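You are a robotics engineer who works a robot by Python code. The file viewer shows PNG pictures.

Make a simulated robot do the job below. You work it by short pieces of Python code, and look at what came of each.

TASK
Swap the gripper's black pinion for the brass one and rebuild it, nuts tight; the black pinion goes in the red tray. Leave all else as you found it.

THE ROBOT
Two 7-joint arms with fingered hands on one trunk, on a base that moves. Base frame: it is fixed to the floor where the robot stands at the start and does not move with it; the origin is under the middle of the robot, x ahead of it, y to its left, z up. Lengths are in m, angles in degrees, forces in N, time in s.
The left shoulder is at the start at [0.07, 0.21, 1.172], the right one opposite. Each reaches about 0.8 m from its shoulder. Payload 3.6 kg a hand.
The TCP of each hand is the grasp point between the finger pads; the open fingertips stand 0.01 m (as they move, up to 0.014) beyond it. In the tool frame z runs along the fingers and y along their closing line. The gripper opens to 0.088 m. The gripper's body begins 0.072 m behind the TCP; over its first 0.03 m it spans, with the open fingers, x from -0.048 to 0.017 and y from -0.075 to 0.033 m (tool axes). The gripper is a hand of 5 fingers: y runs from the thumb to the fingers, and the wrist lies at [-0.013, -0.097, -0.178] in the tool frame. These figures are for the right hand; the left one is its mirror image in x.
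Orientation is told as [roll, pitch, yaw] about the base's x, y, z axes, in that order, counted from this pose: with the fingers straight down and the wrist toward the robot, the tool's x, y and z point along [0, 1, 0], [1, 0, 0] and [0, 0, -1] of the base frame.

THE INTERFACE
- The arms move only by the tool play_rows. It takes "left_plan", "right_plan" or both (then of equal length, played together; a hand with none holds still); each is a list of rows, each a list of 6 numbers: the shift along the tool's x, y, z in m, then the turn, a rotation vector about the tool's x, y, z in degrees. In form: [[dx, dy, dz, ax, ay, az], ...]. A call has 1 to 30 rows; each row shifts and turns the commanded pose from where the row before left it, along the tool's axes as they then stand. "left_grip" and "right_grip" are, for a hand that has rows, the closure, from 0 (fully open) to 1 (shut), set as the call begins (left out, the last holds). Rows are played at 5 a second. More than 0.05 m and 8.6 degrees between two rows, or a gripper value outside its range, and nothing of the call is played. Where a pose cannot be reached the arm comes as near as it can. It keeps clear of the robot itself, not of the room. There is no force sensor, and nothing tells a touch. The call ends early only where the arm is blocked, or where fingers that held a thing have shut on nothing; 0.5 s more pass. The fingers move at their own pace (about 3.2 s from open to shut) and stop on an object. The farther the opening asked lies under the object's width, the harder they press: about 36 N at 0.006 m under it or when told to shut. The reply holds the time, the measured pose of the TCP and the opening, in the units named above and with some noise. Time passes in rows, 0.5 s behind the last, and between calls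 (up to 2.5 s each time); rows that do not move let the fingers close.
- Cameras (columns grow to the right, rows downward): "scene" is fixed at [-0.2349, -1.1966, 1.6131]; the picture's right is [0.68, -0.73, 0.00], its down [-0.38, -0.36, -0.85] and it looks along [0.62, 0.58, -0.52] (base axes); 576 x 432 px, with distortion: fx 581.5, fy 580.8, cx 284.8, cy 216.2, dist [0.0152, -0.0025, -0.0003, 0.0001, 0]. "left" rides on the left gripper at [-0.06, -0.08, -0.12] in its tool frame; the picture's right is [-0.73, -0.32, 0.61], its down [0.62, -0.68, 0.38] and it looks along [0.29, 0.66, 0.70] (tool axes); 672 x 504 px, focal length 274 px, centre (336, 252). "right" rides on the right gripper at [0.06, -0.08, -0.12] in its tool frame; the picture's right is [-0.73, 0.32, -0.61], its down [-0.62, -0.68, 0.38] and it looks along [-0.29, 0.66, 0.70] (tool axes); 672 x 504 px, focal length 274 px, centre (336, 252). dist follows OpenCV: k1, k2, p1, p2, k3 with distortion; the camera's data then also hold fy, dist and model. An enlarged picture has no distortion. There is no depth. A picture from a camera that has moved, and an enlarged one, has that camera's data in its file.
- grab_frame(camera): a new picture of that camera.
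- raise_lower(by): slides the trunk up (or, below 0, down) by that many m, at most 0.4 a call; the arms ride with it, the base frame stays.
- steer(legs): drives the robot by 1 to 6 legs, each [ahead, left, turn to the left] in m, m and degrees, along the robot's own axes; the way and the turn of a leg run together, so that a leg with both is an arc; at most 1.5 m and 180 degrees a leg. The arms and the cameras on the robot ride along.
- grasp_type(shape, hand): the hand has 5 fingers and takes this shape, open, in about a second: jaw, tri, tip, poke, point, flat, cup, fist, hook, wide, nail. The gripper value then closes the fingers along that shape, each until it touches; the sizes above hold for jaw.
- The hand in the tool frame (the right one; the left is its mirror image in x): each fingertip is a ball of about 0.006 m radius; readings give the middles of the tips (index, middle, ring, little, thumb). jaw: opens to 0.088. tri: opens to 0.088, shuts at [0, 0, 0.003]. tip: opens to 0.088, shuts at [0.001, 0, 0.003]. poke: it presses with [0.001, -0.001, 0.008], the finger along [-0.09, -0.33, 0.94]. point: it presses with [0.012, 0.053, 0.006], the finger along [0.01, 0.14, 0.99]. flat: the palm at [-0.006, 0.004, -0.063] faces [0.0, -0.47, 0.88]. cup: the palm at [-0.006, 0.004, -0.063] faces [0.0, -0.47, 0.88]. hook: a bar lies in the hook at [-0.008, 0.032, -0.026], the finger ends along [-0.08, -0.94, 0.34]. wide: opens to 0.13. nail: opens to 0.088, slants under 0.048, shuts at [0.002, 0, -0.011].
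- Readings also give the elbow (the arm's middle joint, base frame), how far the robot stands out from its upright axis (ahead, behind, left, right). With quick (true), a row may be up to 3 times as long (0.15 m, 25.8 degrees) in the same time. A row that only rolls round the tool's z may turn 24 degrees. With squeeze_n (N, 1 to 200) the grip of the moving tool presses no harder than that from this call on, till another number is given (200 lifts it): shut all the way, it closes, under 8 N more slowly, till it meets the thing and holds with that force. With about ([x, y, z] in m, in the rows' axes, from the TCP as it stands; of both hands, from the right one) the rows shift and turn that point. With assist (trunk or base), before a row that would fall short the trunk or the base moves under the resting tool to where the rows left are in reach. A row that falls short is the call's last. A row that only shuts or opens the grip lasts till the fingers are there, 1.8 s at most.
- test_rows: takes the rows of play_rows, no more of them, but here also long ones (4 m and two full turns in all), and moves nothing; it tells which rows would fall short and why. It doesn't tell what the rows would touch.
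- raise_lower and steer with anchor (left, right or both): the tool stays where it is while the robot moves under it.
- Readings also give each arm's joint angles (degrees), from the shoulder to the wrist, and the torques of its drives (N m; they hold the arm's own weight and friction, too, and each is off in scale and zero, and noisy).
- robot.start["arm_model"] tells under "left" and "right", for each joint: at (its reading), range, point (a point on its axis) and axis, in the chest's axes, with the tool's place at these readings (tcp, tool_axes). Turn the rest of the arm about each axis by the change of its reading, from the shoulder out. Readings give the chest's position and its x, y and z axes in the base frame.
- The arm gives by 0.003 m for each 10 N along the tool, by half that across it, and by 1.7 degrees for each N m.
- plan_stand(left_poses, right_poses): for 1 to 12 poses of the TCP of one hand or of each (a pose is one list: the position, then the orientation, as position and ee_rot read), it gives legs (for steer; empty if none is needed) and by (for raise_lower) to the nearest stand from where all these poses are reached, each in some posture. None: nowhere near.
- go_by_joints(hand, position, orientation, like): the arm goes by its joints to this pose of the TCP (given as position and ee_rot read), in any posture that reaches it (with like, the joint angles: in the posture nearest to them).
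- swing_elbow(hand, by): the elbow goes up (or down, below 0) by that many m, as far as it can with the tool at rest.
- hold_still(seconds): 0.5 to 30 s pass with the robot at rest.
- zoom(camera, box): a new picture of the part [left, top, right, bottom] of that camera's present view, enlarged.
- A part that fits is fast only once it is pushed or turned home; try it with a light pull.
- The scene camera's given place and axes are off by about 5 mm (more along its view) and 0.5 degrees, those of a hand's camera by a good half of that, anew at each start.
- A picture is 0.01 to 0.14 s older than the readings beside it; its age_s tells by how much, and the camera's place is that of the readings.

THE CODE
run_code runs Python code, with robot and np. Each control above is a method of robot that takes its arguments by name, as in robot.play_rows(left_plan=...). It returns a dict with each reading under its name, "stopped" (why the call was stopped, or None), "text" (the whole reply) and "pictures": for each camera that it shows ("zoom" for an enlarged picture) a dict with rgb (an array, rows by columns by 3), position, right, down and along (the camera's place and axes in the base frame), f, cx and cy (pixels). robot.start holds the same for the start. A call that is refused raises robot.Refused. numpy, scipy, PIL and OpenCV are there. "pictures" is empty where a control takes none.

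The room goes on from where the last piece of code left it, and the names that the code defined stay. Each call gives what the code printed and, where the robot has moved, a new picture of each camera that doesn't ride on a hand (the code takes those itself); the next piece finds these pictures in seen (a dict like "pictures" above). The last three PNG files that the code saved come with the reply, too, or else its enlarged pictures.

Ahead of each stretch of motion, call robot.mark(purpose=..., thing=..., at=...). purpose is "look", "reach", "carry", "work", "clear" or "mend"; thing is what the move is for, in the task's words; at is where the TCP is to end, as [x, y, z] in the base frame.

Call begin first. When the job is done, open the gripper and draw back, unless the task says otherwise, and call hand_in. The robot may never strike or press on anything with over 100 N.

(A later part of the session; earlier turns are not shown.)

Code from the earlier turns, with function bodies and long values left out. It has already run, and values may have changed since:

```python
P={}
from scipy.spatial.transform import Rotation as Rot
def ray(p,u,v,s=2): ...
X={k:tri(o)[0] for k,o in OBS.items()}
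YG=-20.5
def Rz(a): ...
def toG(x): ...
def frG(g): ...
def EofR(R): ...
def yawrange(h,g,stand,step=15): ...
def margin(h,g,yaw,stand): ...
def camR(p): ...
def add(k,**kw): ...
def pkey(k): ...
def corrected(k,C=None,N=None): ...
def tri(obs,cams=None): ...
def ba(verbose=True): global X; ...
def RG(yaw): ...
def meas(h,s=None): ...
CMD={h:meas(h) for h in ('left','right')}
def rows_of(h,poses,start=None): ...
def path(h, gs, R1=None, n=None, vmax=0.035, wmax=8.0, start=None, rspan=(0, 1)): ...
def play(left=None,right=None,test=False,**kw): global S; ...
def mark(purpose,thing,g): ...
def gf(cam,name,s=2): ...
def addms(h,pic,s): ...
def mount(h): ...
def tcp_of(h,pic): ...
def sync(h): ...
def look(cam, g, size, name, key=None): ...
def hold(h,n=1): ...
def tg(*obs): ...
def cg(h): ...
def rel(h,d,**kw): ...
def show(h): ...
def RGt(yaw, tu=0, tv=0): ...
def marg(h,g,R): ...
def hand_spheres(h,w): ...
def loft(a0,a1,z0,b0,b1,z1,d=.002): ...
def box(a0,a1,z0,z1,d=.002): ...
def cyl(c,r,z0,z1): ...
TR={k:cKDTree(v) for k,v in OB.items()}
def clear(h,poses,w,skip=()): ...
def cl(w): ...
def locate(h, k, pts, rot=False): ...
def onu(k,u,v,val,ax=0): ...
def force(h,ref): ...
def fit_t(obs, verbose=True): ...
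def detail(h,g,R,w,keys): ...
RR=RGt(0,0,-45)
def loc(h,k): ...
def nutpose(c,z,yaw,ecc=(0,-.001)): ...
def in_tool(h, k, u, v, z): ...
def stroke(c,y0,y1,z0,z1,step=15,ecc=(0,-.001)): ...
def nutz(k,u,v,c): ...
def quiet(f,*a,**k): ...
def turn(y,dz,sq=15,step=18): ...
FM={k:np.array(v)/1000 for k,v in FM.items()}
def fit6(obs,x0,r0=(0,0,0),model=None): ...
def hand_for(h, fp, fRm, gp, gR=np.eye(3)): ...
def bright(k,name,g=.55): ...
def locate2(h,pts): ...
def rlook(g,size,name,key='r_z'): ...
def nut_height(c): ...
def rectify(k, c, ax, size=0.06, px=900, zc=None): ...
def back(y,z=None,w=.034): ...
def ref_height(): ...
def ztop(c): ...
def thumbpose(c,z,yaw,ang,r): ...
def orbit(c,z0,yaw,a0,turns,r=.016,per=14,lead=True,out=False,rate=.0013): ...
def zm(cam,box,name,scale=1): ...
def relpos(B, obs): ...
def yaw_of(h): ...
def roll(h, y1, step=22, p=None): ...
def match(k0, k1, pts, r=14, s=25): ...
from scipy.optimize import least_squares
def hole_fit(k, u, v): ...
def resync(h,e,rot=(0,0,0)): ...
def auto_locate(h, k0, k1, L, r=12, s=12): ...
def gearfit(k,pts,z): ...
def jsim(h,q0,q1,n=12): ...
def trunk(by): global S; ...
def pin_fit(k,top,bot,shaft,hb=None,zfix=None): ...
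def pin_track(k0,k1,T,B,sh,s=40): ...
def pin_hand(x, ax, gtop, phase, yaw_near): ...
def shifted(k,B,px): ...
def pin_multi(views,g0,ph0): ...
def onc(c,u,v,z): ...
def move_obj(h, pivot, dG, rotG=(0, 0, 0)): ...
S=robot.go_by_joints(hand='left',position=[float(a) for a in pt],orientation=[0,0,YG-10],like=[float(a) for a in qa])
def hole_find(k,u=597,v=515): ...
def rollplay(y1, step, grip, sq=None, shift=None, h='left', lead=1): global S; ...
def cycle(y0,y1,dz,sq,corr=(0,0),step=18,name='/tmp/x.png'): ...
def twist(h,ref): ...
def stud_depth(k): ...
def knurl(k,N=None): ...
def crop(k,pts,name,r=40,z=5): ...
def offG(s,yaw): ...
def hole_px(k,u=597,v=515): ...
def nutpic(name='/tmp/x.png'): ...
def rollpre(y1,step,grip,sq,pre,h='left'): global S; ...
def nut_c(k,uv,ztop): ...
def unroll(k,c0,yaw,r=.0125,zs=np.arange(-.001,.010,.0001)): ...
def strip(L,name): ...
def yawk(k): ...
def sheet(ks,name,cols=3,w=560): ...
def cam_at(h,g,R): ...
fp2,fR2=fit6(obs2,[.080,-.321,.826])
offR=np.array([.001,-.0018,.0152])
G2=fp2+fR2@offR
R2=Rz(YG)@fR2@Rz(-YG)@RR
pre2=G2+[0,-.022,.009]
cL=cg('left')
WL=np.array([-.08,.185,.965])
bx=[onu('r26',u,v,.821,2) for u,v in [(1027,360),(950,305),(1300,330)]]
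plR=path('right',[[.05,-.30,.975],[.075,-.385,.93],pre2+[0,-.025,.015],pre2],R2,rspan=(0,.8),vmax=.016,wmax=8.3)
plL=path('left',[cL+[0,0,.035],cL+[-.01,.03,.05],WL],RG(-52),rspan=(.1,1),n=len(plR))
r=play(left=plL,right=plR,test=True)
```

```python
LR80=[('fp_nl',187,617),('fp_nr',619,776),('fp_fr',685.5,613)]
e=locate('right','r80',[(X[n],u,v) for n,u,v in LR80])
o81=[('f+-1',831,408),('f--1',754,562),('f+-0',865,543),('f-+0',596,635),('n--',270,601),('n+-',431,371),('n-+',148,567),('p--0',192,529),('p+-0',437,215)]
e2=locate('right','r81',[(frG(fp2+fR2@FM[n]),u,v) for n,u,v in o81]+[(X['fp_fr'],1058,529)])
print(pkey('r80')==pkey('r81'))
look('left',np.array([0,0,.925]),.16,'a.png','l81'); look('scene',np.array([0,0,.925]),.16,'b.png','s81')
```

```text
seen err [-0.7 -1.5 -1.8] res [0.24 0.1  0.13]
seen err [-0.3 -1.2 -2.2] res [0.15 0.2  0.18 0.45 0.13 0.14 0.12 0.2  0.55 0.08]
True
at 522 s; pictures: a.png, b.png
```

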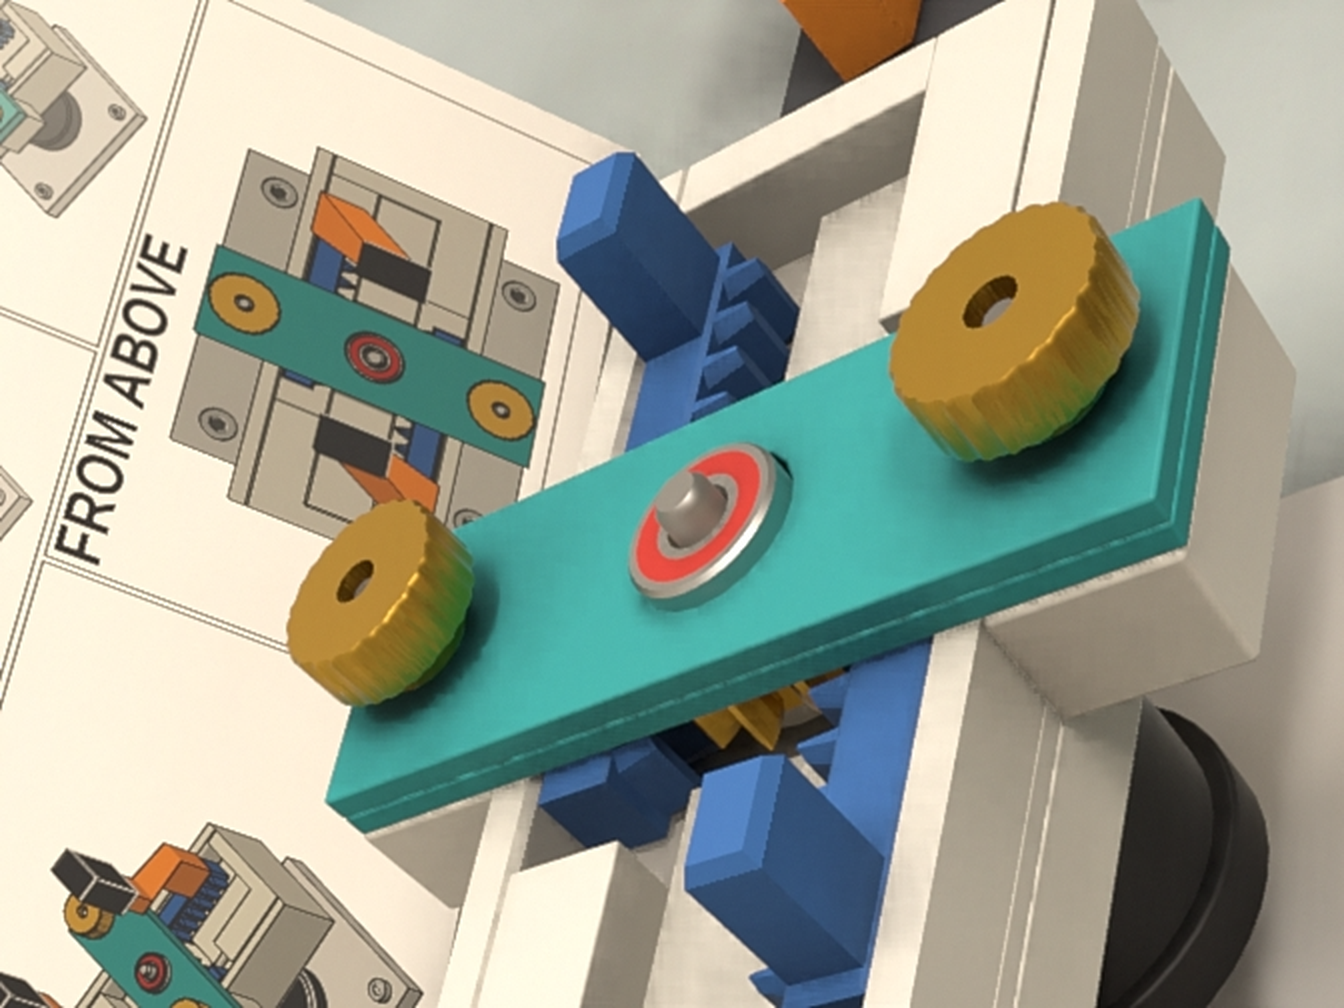

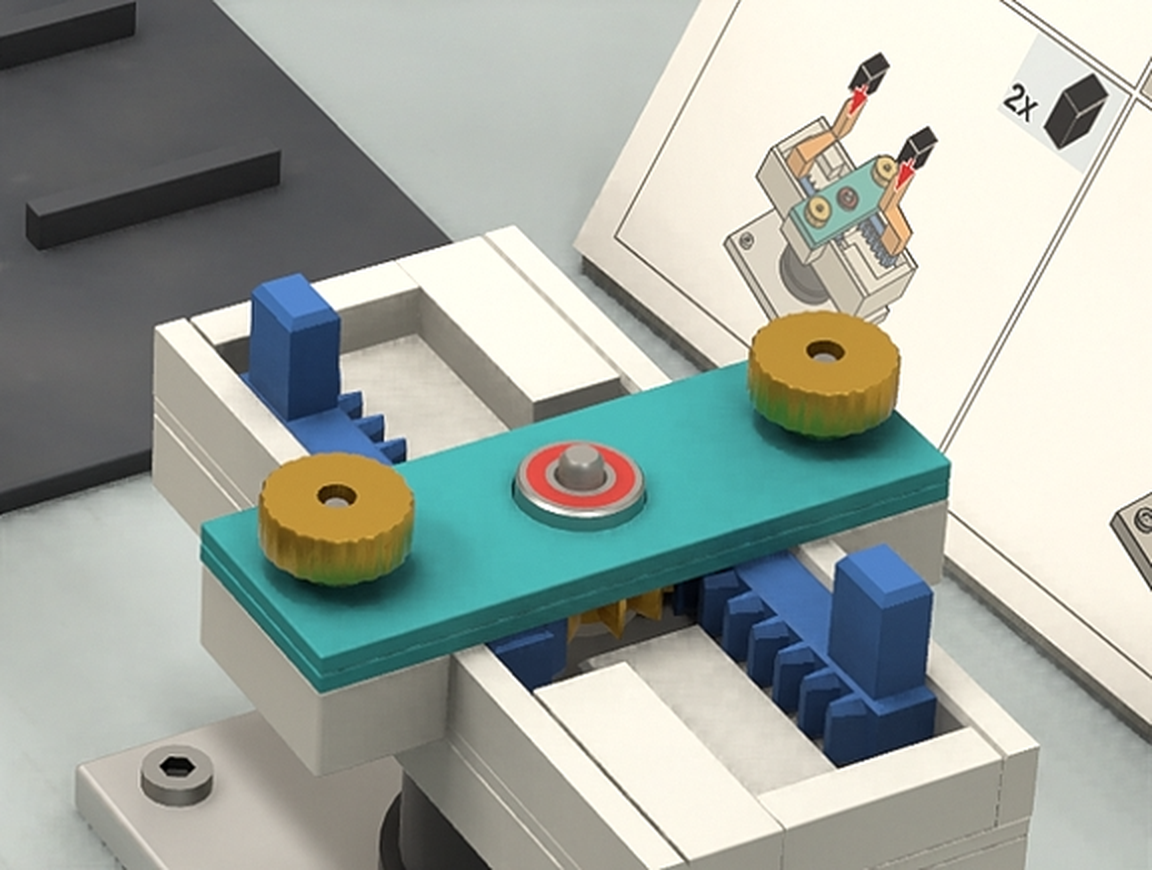

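```python
locate('left','l81',[(X['nutN'],990,302),(X['nutF'],355,582),(X['shaft'],677,490)])
a,b=.0048,.0069
tR=fit_t([('s81',875,700,(-a,-b,0)),('s81',927,683,(a,-b,0)),('s81',829,655,(-a,b,0)),('l81',702,331,(-a,b,0)),('l81',647,361,(a,b,0))])
tL=fit_t([('s81',287,420,(-a,-b,0)),('s81',339,404,(a,-b,0)),('s81',248,376,(-a,b,0)),('l81',865,963,(-a,b,0)),('l81',789,986,(a,b,0)),('l81',883,859,(-a,-b,0))])
tRt=tg(('s81',882,566),('l81',592,192)); tLt=tg(('s81',295,294),('l81',727,813))
resync('right',[-.0006,-.0011,-.0016])
play(right=path('right',[G2],R2,n=5),right_grip=cl(.026))
look('right',G2+[-.01,0,.01],.11,'a.png','r82'); look('left',G2,.08,'b.png','l82'); look('scene',G2,.1,'c.png','s82'); P['r83']=gf('right','/tmp/y.jpg')
e=auto_locate('right','r80','r83',LR80); print(S['right_fingertips'])
```

```text
seen err [-0.5 -0.  -1.2] res [0.15 0.5  0.63]
[ 24.6 -57.3 908.7] [0.08 0.55 0.17 0.33 0.35]
[-24.3  55.2 908.7] [0.1  0.81 0.5  0.62 0.32 0.27]
[ 23.8 -56.9 929.8] [0.26 0.26]
[-24.5  55.4 929.3] [0.27 0.27]
right cmd [  81.6 -321.9  841.2] [42.2 -4.2  0.4] err tcp [-0.6 -1.5  2. ] cam [-0.5 -1.3  0. ] rot [-0.  -0.   0.2] w 0.0256 
   q [52, 62, -77, 84, 124, -19, -5] tq [11.21, 6.05, 5.13, 1.04, 0.18, 0.38, 0.0] t 523.9 None [0.0, -60.0]
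[('fp_nl', 223.0, 623.5), ('fp_nr', 700.5, 797.5)]
seen err [-0.1 -1.7  0.6] res [0.07 0.04]
[[0.0062, 0.0198, 0.0025], [-0.0075, 0.0182, 0.0031], [-0.0207, -0.0063, -0.0468], [-0.031, -0.0069, -0.0525], [-0.0003, -0.0203, 0.0022]]
at 524 s; pictures: scene, a.png, b.png, c.png
```

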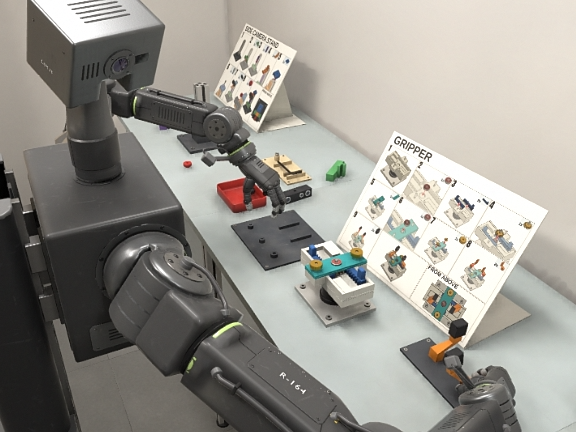

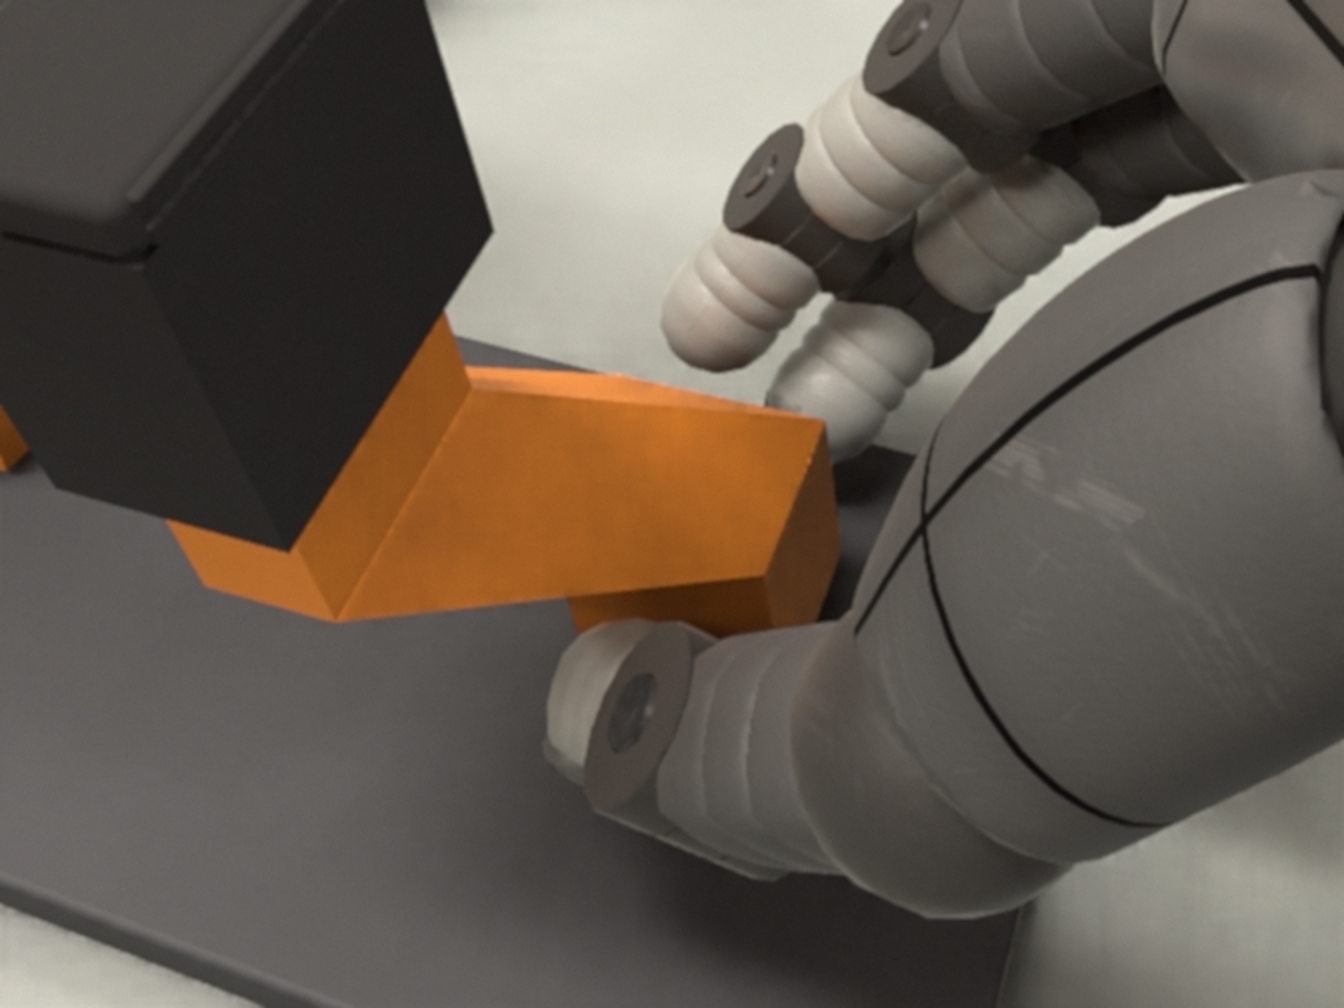

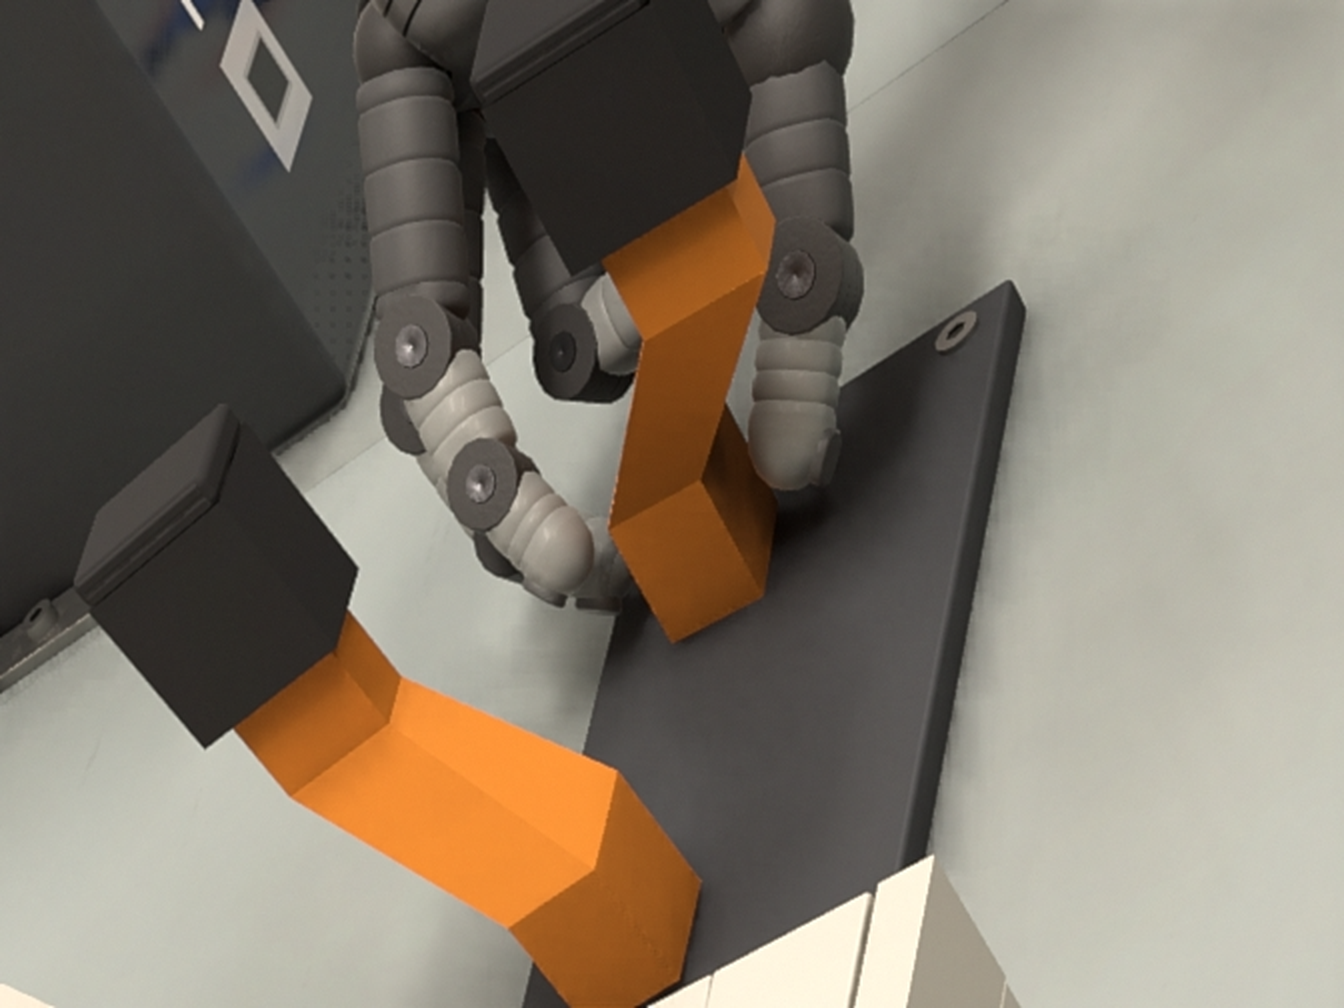

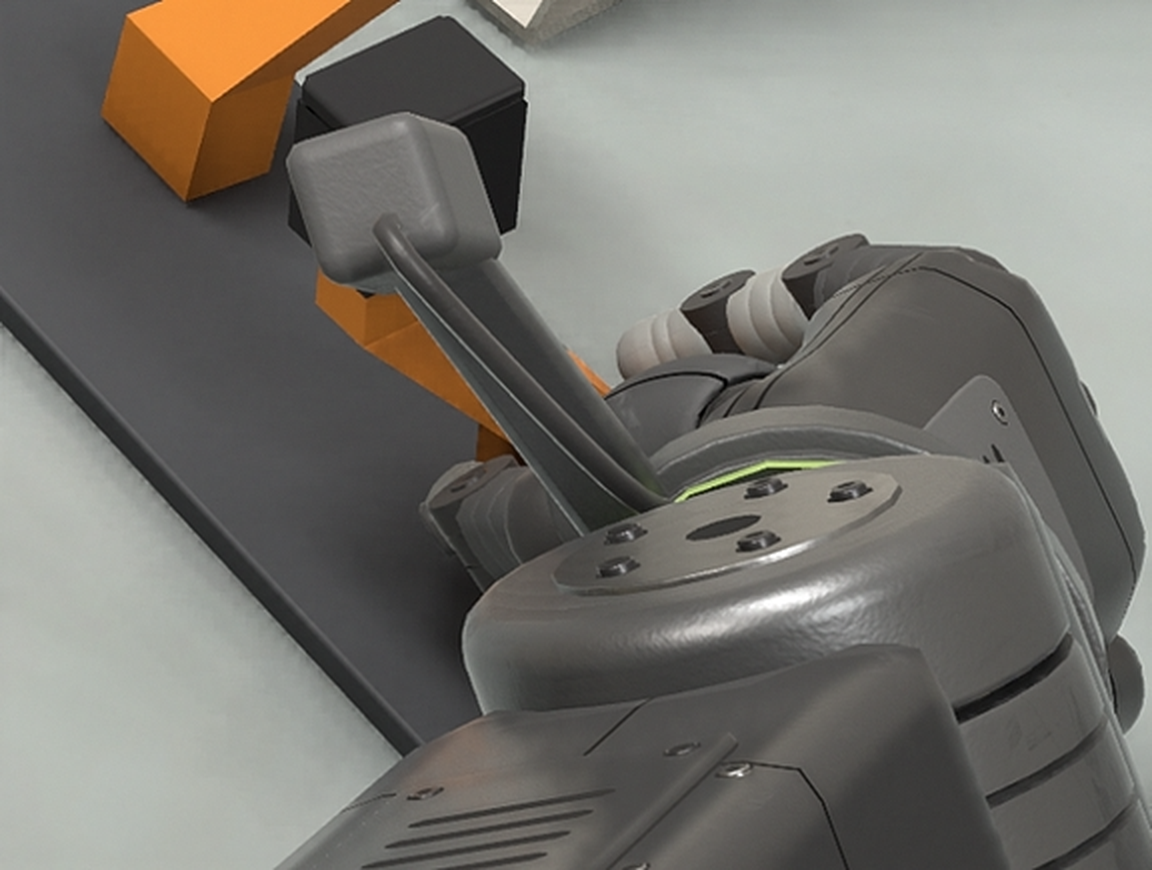

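```python
o82=[('f+-1',824,422),('f--1',764,575),('f+-0',840,552),('n--',337,621),('n+-',472,388),('n-+',207,588),('p--0',290,552),('p+-0',495,230),('p-+0',53,488),('p--1',143,266)]
e2=locate('right','r82',[(frG(fp2+fR2@FM[n]),u,v) for n,u,v in o82])
def tips_in(fp,fRm,e=np.zeros(3),h='right'):
    p,R=CMD[h]; T=np.array(S[h+'_fingertips'])[[0,1,4]]; print('index,middle,thumb',np.round((toG(T@R.T+p)+e-fp)@fRm*1000,1).tolist())
tips_in(fp2,fR2,e2)
```

```text
seen err [ 0.4 -1.3  0.2] res [0.13 0.19 0.11 0.13 0.08 0.26 0.08 0.52 0.45 0.3 ]
index,middle,thumb [[21.2, 3.0, 17.9], [19.6, -6.2, 7.8], [-18.9, -1.8, 13.5]]
at 524 s; pictures: none, as the robot has not moved
```

```python
resync('right',[.0002,-.0014,.0003])
play(right=hold('right',2),right_grip=1.0,squeeze_n=12)
BOXR=[int(round(x)) for x in (336-P['r82']['cx']*274.4/P['r82']['f'],252-P['r82']['cy']*274.4/P['r82']['f'],336+(672-P['r82']['cx'])*274.4/P['r82']['f'],252+(504-P['r82']['cy'])*274.4/P['r82']['f'])]; print(BOXR)
P['r84']=zm('right',BOXR,'a.png',2); look('left',G2,.08,'b.png','l84'); print(P['r84']['cx'],P['r82']['cx'],P['r84']['cy'],P['r82']['cy'])
def inhand(k,o,model,x0,r0=(0,0,0),h='right'):
    # pose of the held thing in G, with the hand taken to be at its commanded pose
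    p1,R1=tcp_of(h,P[k]); p,R=CMD[h]; rays=[]
    for n,u,v in o:
        oo,d=ray(corrected(k,N={}),u,v); oo=R@R1.T@(oo-p1)+p; d=(R@R1.T@d)@Rz(YG); rays.append((toG(oo),np.eye(3)-np.outer(d,d),model[n]))
    f=lambda x:np.concatenate([M@(Rot.from_rotvec(x[3:]).apply(m)+x[:3]-oo) for oo,M,m in rays])*1000
    s=least_squares(f,np.r_[x0,np.radians(r0)],loss='soft_l1',f_scale=.3)
    print('pos',np.round(s.x[:3]*1000,1),'rot',np.round(np.degrees(s.x[3:]),1),'res',np.round(np.linalg.norm(f(s.x).reshape(-1,3),axis=1),1))
    return s.x[:3],Rot.from_rotvec(s.x[3:]).as_matrix()
def track(k0,k1,o,r=14,s=30):
    m=match(k0,k1,[(u,v) for n,u,v in o],r,s); print([(n,*x) for (n,_,_),x in zip(o,m)]); return [(n,x[0],x[1]) for (n,_,_),x in zip(o,m) if x[2]>.8]
inhand('r82',o82,FM,fp2); o84=track('r82','r84',o82); a,b=inhand('r84',o84,FM,fp2); tips_in(a,b)
```

```text
right cmd [  81.8 -323.3  841.5] [42.2 -4.2  0.4] err tcp [-0.8  0.2  1.7] cam [-0.8  0.4 -0.4] rot [-0.  -0.   0.2] w 0.0114 
   q [52, 62, -77, 84, 124, -19, -4] tq [10.93, 5.58, 5.38, 0.58, 0.26, 0.36, -0.05] t 525.7 None [0.0, -60.0]
[211, 223, 428, 386]
387.0 387.0 89.7 89.7
pos [  81.2 -320.9  826.7] rot [-2.3 -4.4 -0.2] res [0.2 0.2 0.2 0.2 0.1 0.4 0.2 0.4 0.3 0.2]
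[('f+-1', 828.5, 419.0, 0.92), ('f--1', 755.5, 545.0, 0.72), ('f+-0', 845.5, 522.0, 0.58), ('n--', 351.5, 591.0, 0.99), ('n+-', 486.0, 372.5, 0.92), ('n-+', 221.0, 559.5, 1.0), ('p--0', 276.0, 525.0, 0.57), ('p+-0', 512.5, 203.5, 1.0), ('p-+0', 83.0, 458.0, 0.67), ('p--1', 173.0, 269.5, 0.25)]
pos [  80.6 -321.2  826.6] rot [-2.5 -1.5  1.3] res [0.1 0.3 0.4 0.2 0.2]
index,middle,thumb [[12.4, 4.2, 18.6], [12.1, -5.8, 6.6], [-10.7, -1.4, 12.6]]
at 526 s; pictures: scene, a.png, b.png
```

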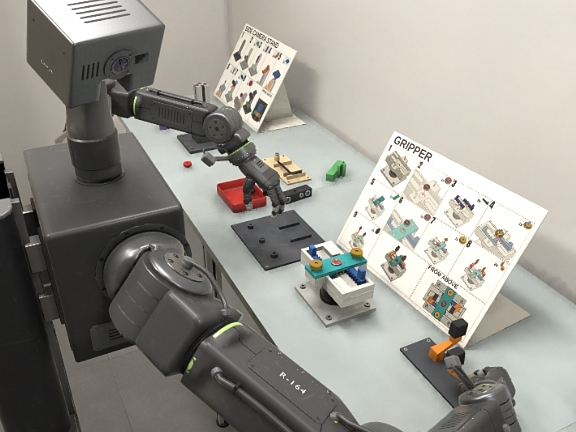

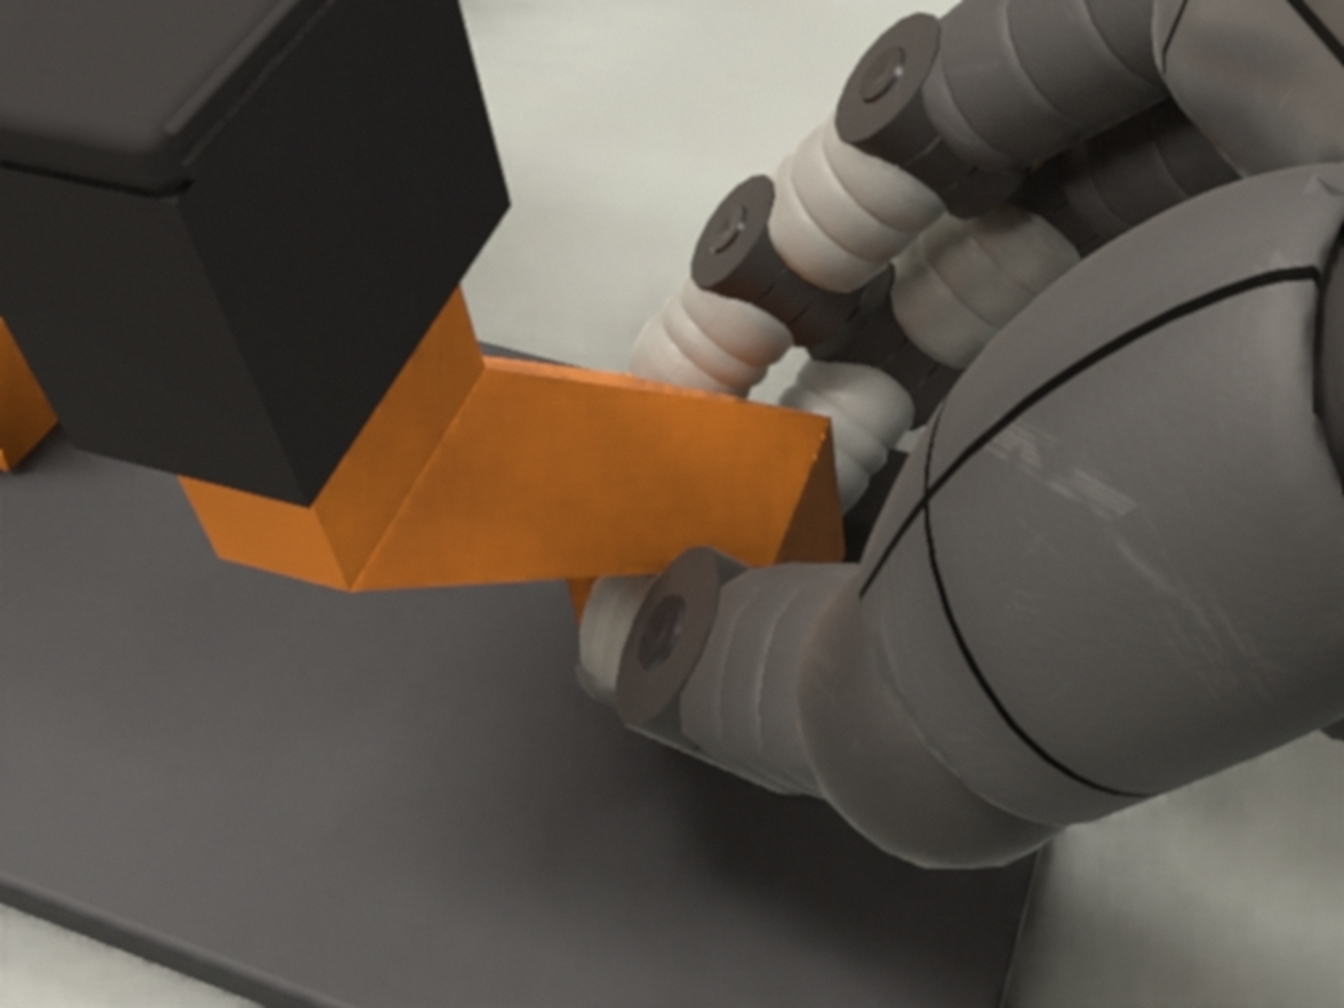

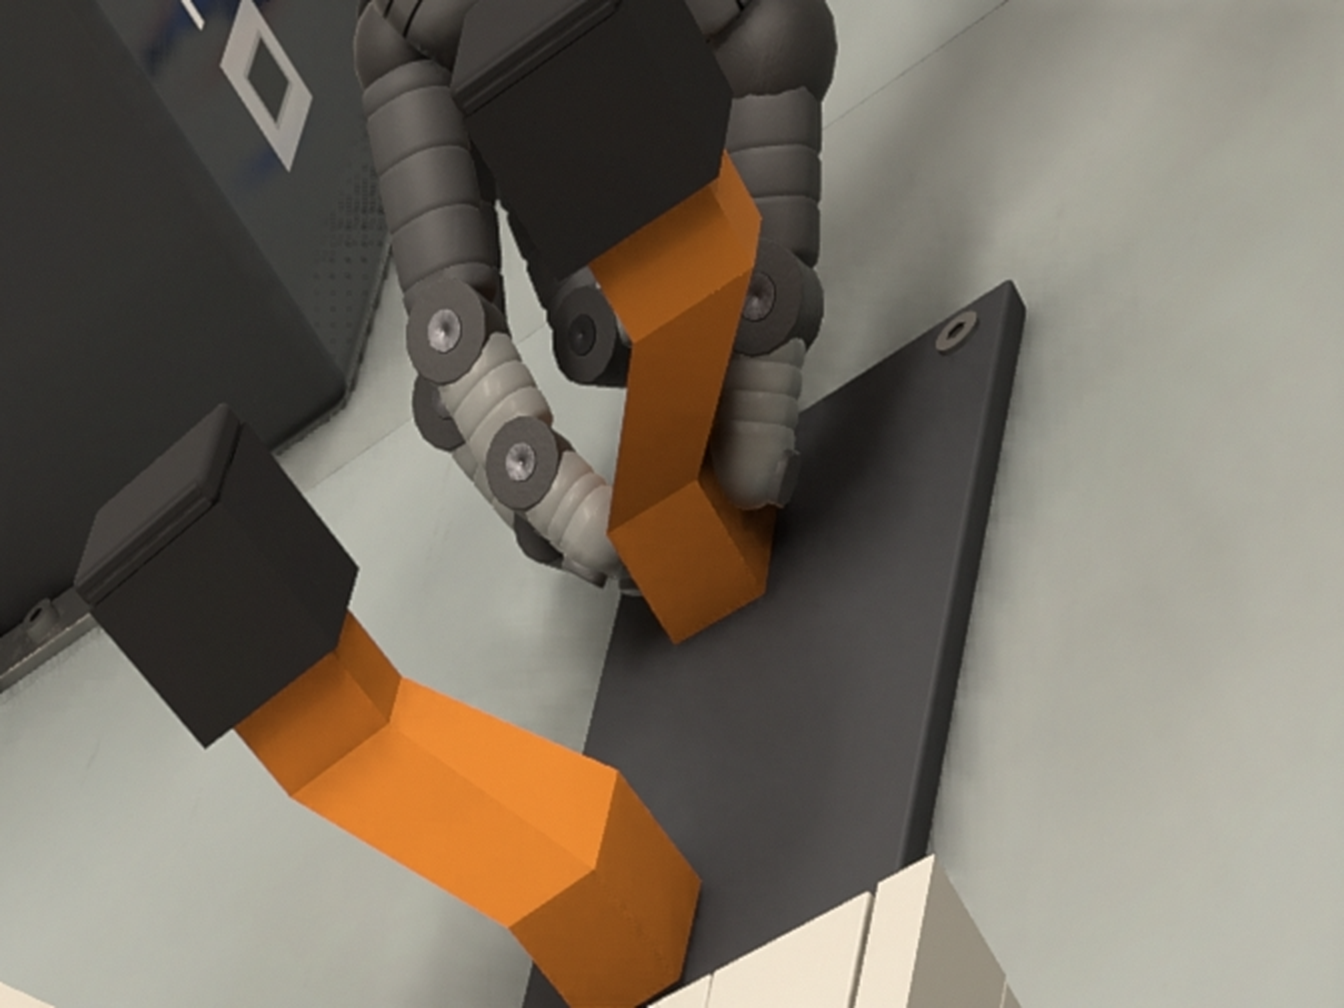

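```python
TR_=np.array([.0243,-.0572,.9093]); TL_=np.array([-.0243,.0553,.9093])
o84=[('f+-1',830,419),('n--',351.5,591),('n+-',486,372.5),('n-+',221,559.5),('p--0',310,508),('p+-0',512.5,203.5),('p-+0',74,445),('p--1',177,201)]
a,b=inhand('r84',o84,FM,fp2)
g,R=hand_for('right',a,b,np.array([.0803,-.321,.8395])); gT,RT=hand_for('right',a,b,TR_); print(g,gT)
mark('carry','right gripper finger',gT)
play(right=path('right',[g],R,n=4))
P['r85']=zm('right',BOXR,'a.png',2); look('left',G2+[0,0,.01],.08,'b.png','l85')
o85=track('r84','r85',o84); a,b=inhand('r85',o85,FM,g); tips_in(a,b)
```

```text
pos [  81.3 -321.2  826.5] rot [-2.4 -2.2  0. ] res [0.1 0.2 0.4 0.4 0.2 0.4 0.4 0.2]
[ 0.0814 -0.3237  0.8544] [ 0.0254 -0.0599  0.9242]
right cmd [  81.4 -323.7  854.4] [44.6 -2.   0.2] err tcp [-1.   1.4  0.8] cam [0.1 1.4 0.9] rot [ 0.  -0.1  0.2] w 0.0114 
   q [53, 62, -76, 84, 125, -22, -2] tq [11.07, 5.97, 5.76, 0.5, 0.37, 0.24, -0.01] t 527.0 None [0.0, -60.0]
[('f+-1', 830.0, 418.5, 0.99), ('n--', 350.5, 592.5, 0.99), ('n+-', 484.5, 374.0, 0.99), ('n-+', 220.5, 561.5, 1.0), ('p--0', 308.0, 509.0, 1.0), ('p+-0', 509.0, 204.5, 1.0), ('p-+0', 104.0, 455.5, 0.49), ('p--1', 171.5, 202.5, 0.98)]
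pos [  80.8 -321.1  838.7] rot [-0.9  0.   0.4] res [0.1 0.1 0.3 0.2 0.2 0.6 0.1]
index,middle,thumb [[11.5, 4.3, 19.4], [11.2, -5.5, 7.3], [-11.6, -1.6, 13.6]]
at 527 s; pictures: scene, a.png, b.png
```

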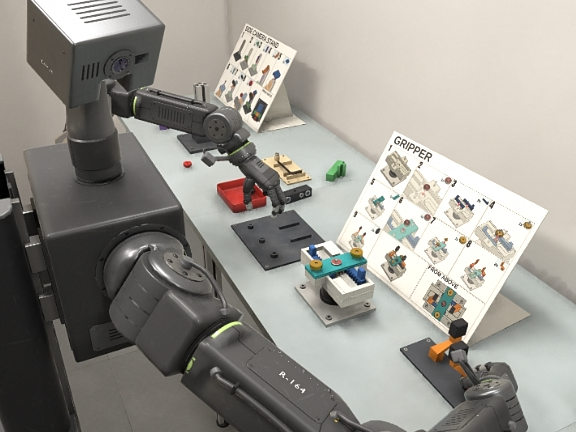

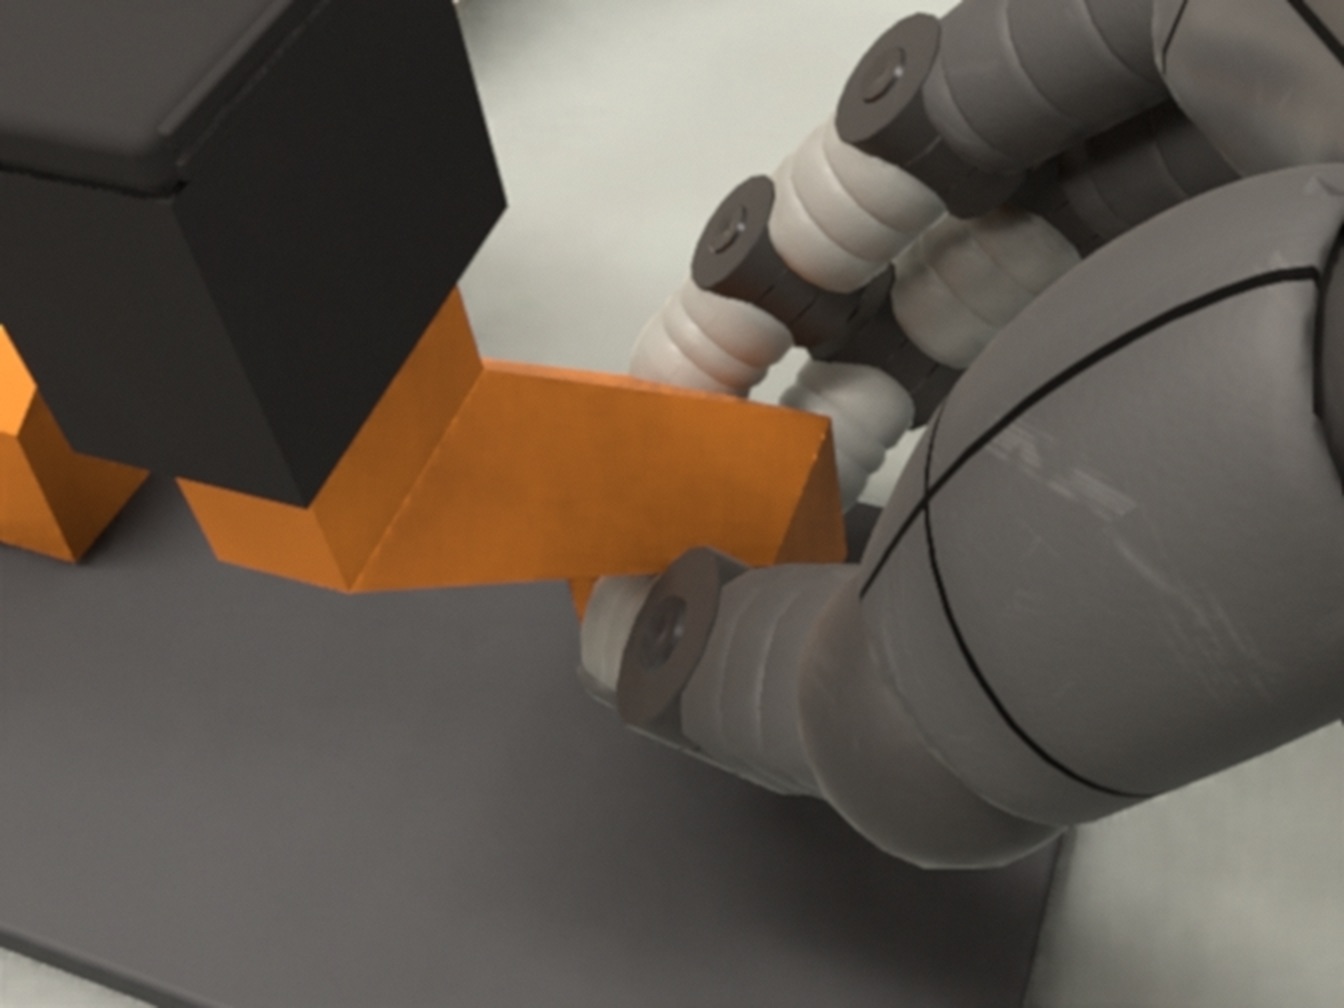

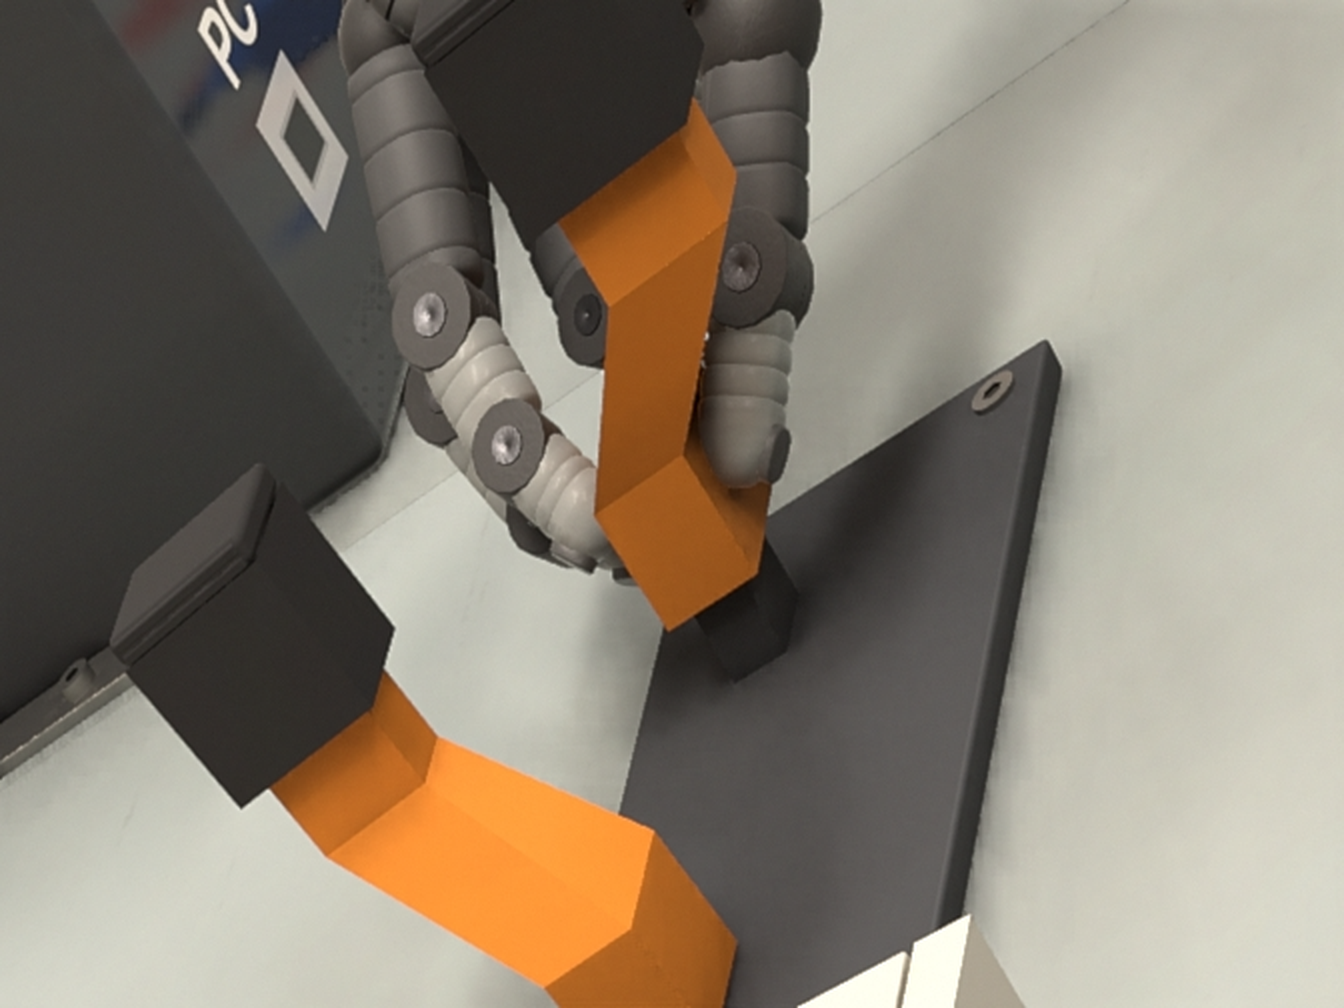

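```python
resync('right',[-.0003,.0008,.0002]); a=a+[-.0003,.0008,.0002]
b0=Rot.from_rotvec(np.radians([-.6,0,.2])).as_matrix()
gH,RH=hand_for('right',a,b0,TR_+[0,0,.026]); c=cg('right')
pl=path('right',[c+[0,0,.025],[.055,-.305,.945],[.028,-.12,.972],gH+[0,0,.012],gH],RH,vmax=.028)
clear('right',pl,.012,skip=('fR',)); print(np.round([toG(p)*1000 for p,R in pl]))
def clear_obj(pl,a,b,model,skip):
    p0,R0_=CMD['right']; pts=np.array(list(model.values())); t=(np.array([frG(a+b@m) for m in pts])-p0)@R0_
    print(' '.join('%.0f:%s'%min((tr.query(toG(t@R.T+p))[0].min()*1000,k) for k,tr in TR.items() if k not in skip) for p,R in pl))
clear_obj(pl,a,b,FM,('fR',))
r=play(right=pl,test=True); assert 'every row is in reach' in r['text']
```

```text
25:table/middle0 47:table/middle0 45:fL/index0 38:fL/index0 33:fL/middle0 35:fL/middle0 43:fL/middle0 53:fL/little1 61:fL/little1 70:house/thumb0 53:tenons/thumb0 34:tenons/thumb0 18:tenons/middle0 9:tenons/middle0
[[  80. -323.  866.]
 [  76. -320.  887.]
 [  68. -314.  912.]
 [  59. -298.  932.]
 [  52. -274.  944.]
 [  47. -248.  952.]
 [  43. -222.  957.]
 [  39. -195.  961.]
 [  35. -168.  964.]
 [  32. -141.  967.]
 [  28. -113.  969.]
 [  26.  -86.  967.]
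 [  25.  -66.  960.]
 [  25.  -60.  951.]]
23:table 44:table 47:fL 38:fL 34:fL 42:fL 49:fL 66:fL 80:house 60:house 44:tenons 24:tenons 15:tenons 6:tenons
14 every row is in reach
right fingertips at the last pose, as now bent (base frame): [[0.56, -0.676, 0.955], [0.557, -0.686, 0.943], [0.524, -0.728, 0.975], [0.519, -0.737, 0.971], [0.535, -0.673, 0.95]]
at 527 s; pictures: scene
```

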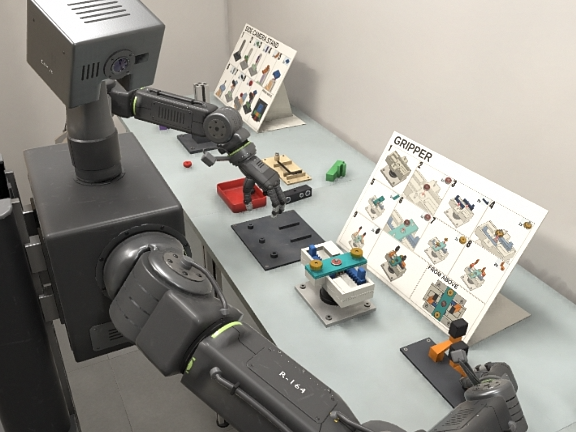

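```python
pl=path('right',[c+[0,0,.025],[.055,-.305,.945],[.028,-.12,.972],gH+[0,0,.012],gH],RH,n=16)
play(right=pl); tqR=np.array(S['right_joint torques'])
P['r86']=zm('right',BOXR,'a.png',2); look('left',TR_+[-.005,0,.035],.08,'b.png','l86'); look('scene',TR_+[-.01,0,.05],.13,'c.png','s86')
o86=track('r85','r86',o85); a,b=inhand('r86',o86,FM,gH); tips_in(a,b); P['r87']=gf('right','/tmp/y.jpg')
```

```text
right cmd [ 24.9 -60.  950.9] [45.2 -2.  -0. ] err tcp [ 1.2  1.4 -0.7] cam [ 0.1  1.4 -0.3] rot [-0.3 -0.3  0.3] w 0.0118 
   q [66, 42, -83, 116, 32, -42, 104] tq [12.66, 0.78, 5.52, 1.62, -0.3, 0.36, 0.0] t 530.7 None [160.0, -160.0]
[('f+-1', 834.5, 421.5, 0.99), ('n--', 337.0, 601.5, 0.73), ('n+-', 491.5, 383.0, 0.97), ('n-+', 229.0, 575.5, 0.64), ('p--0', 321.0, 526.0, 1.0), ('p+-0', 517.0, 215.0, 1.0), ('p--1', 187.5, 224.5, 0.95)]
pos [ 23.8 -57.4 936. ] rot [ 0.9 -0.7  0.1] res [0.1 0.5 0.2 0.3 0.1]
index,middle,thumb [[12.2, 4.9, 18.5], [11.7, -5.2, 6.6], [-11.3, -0.8, 12.5]]
at 531 s; pictures: scene, a.png, b.png, c.png
```

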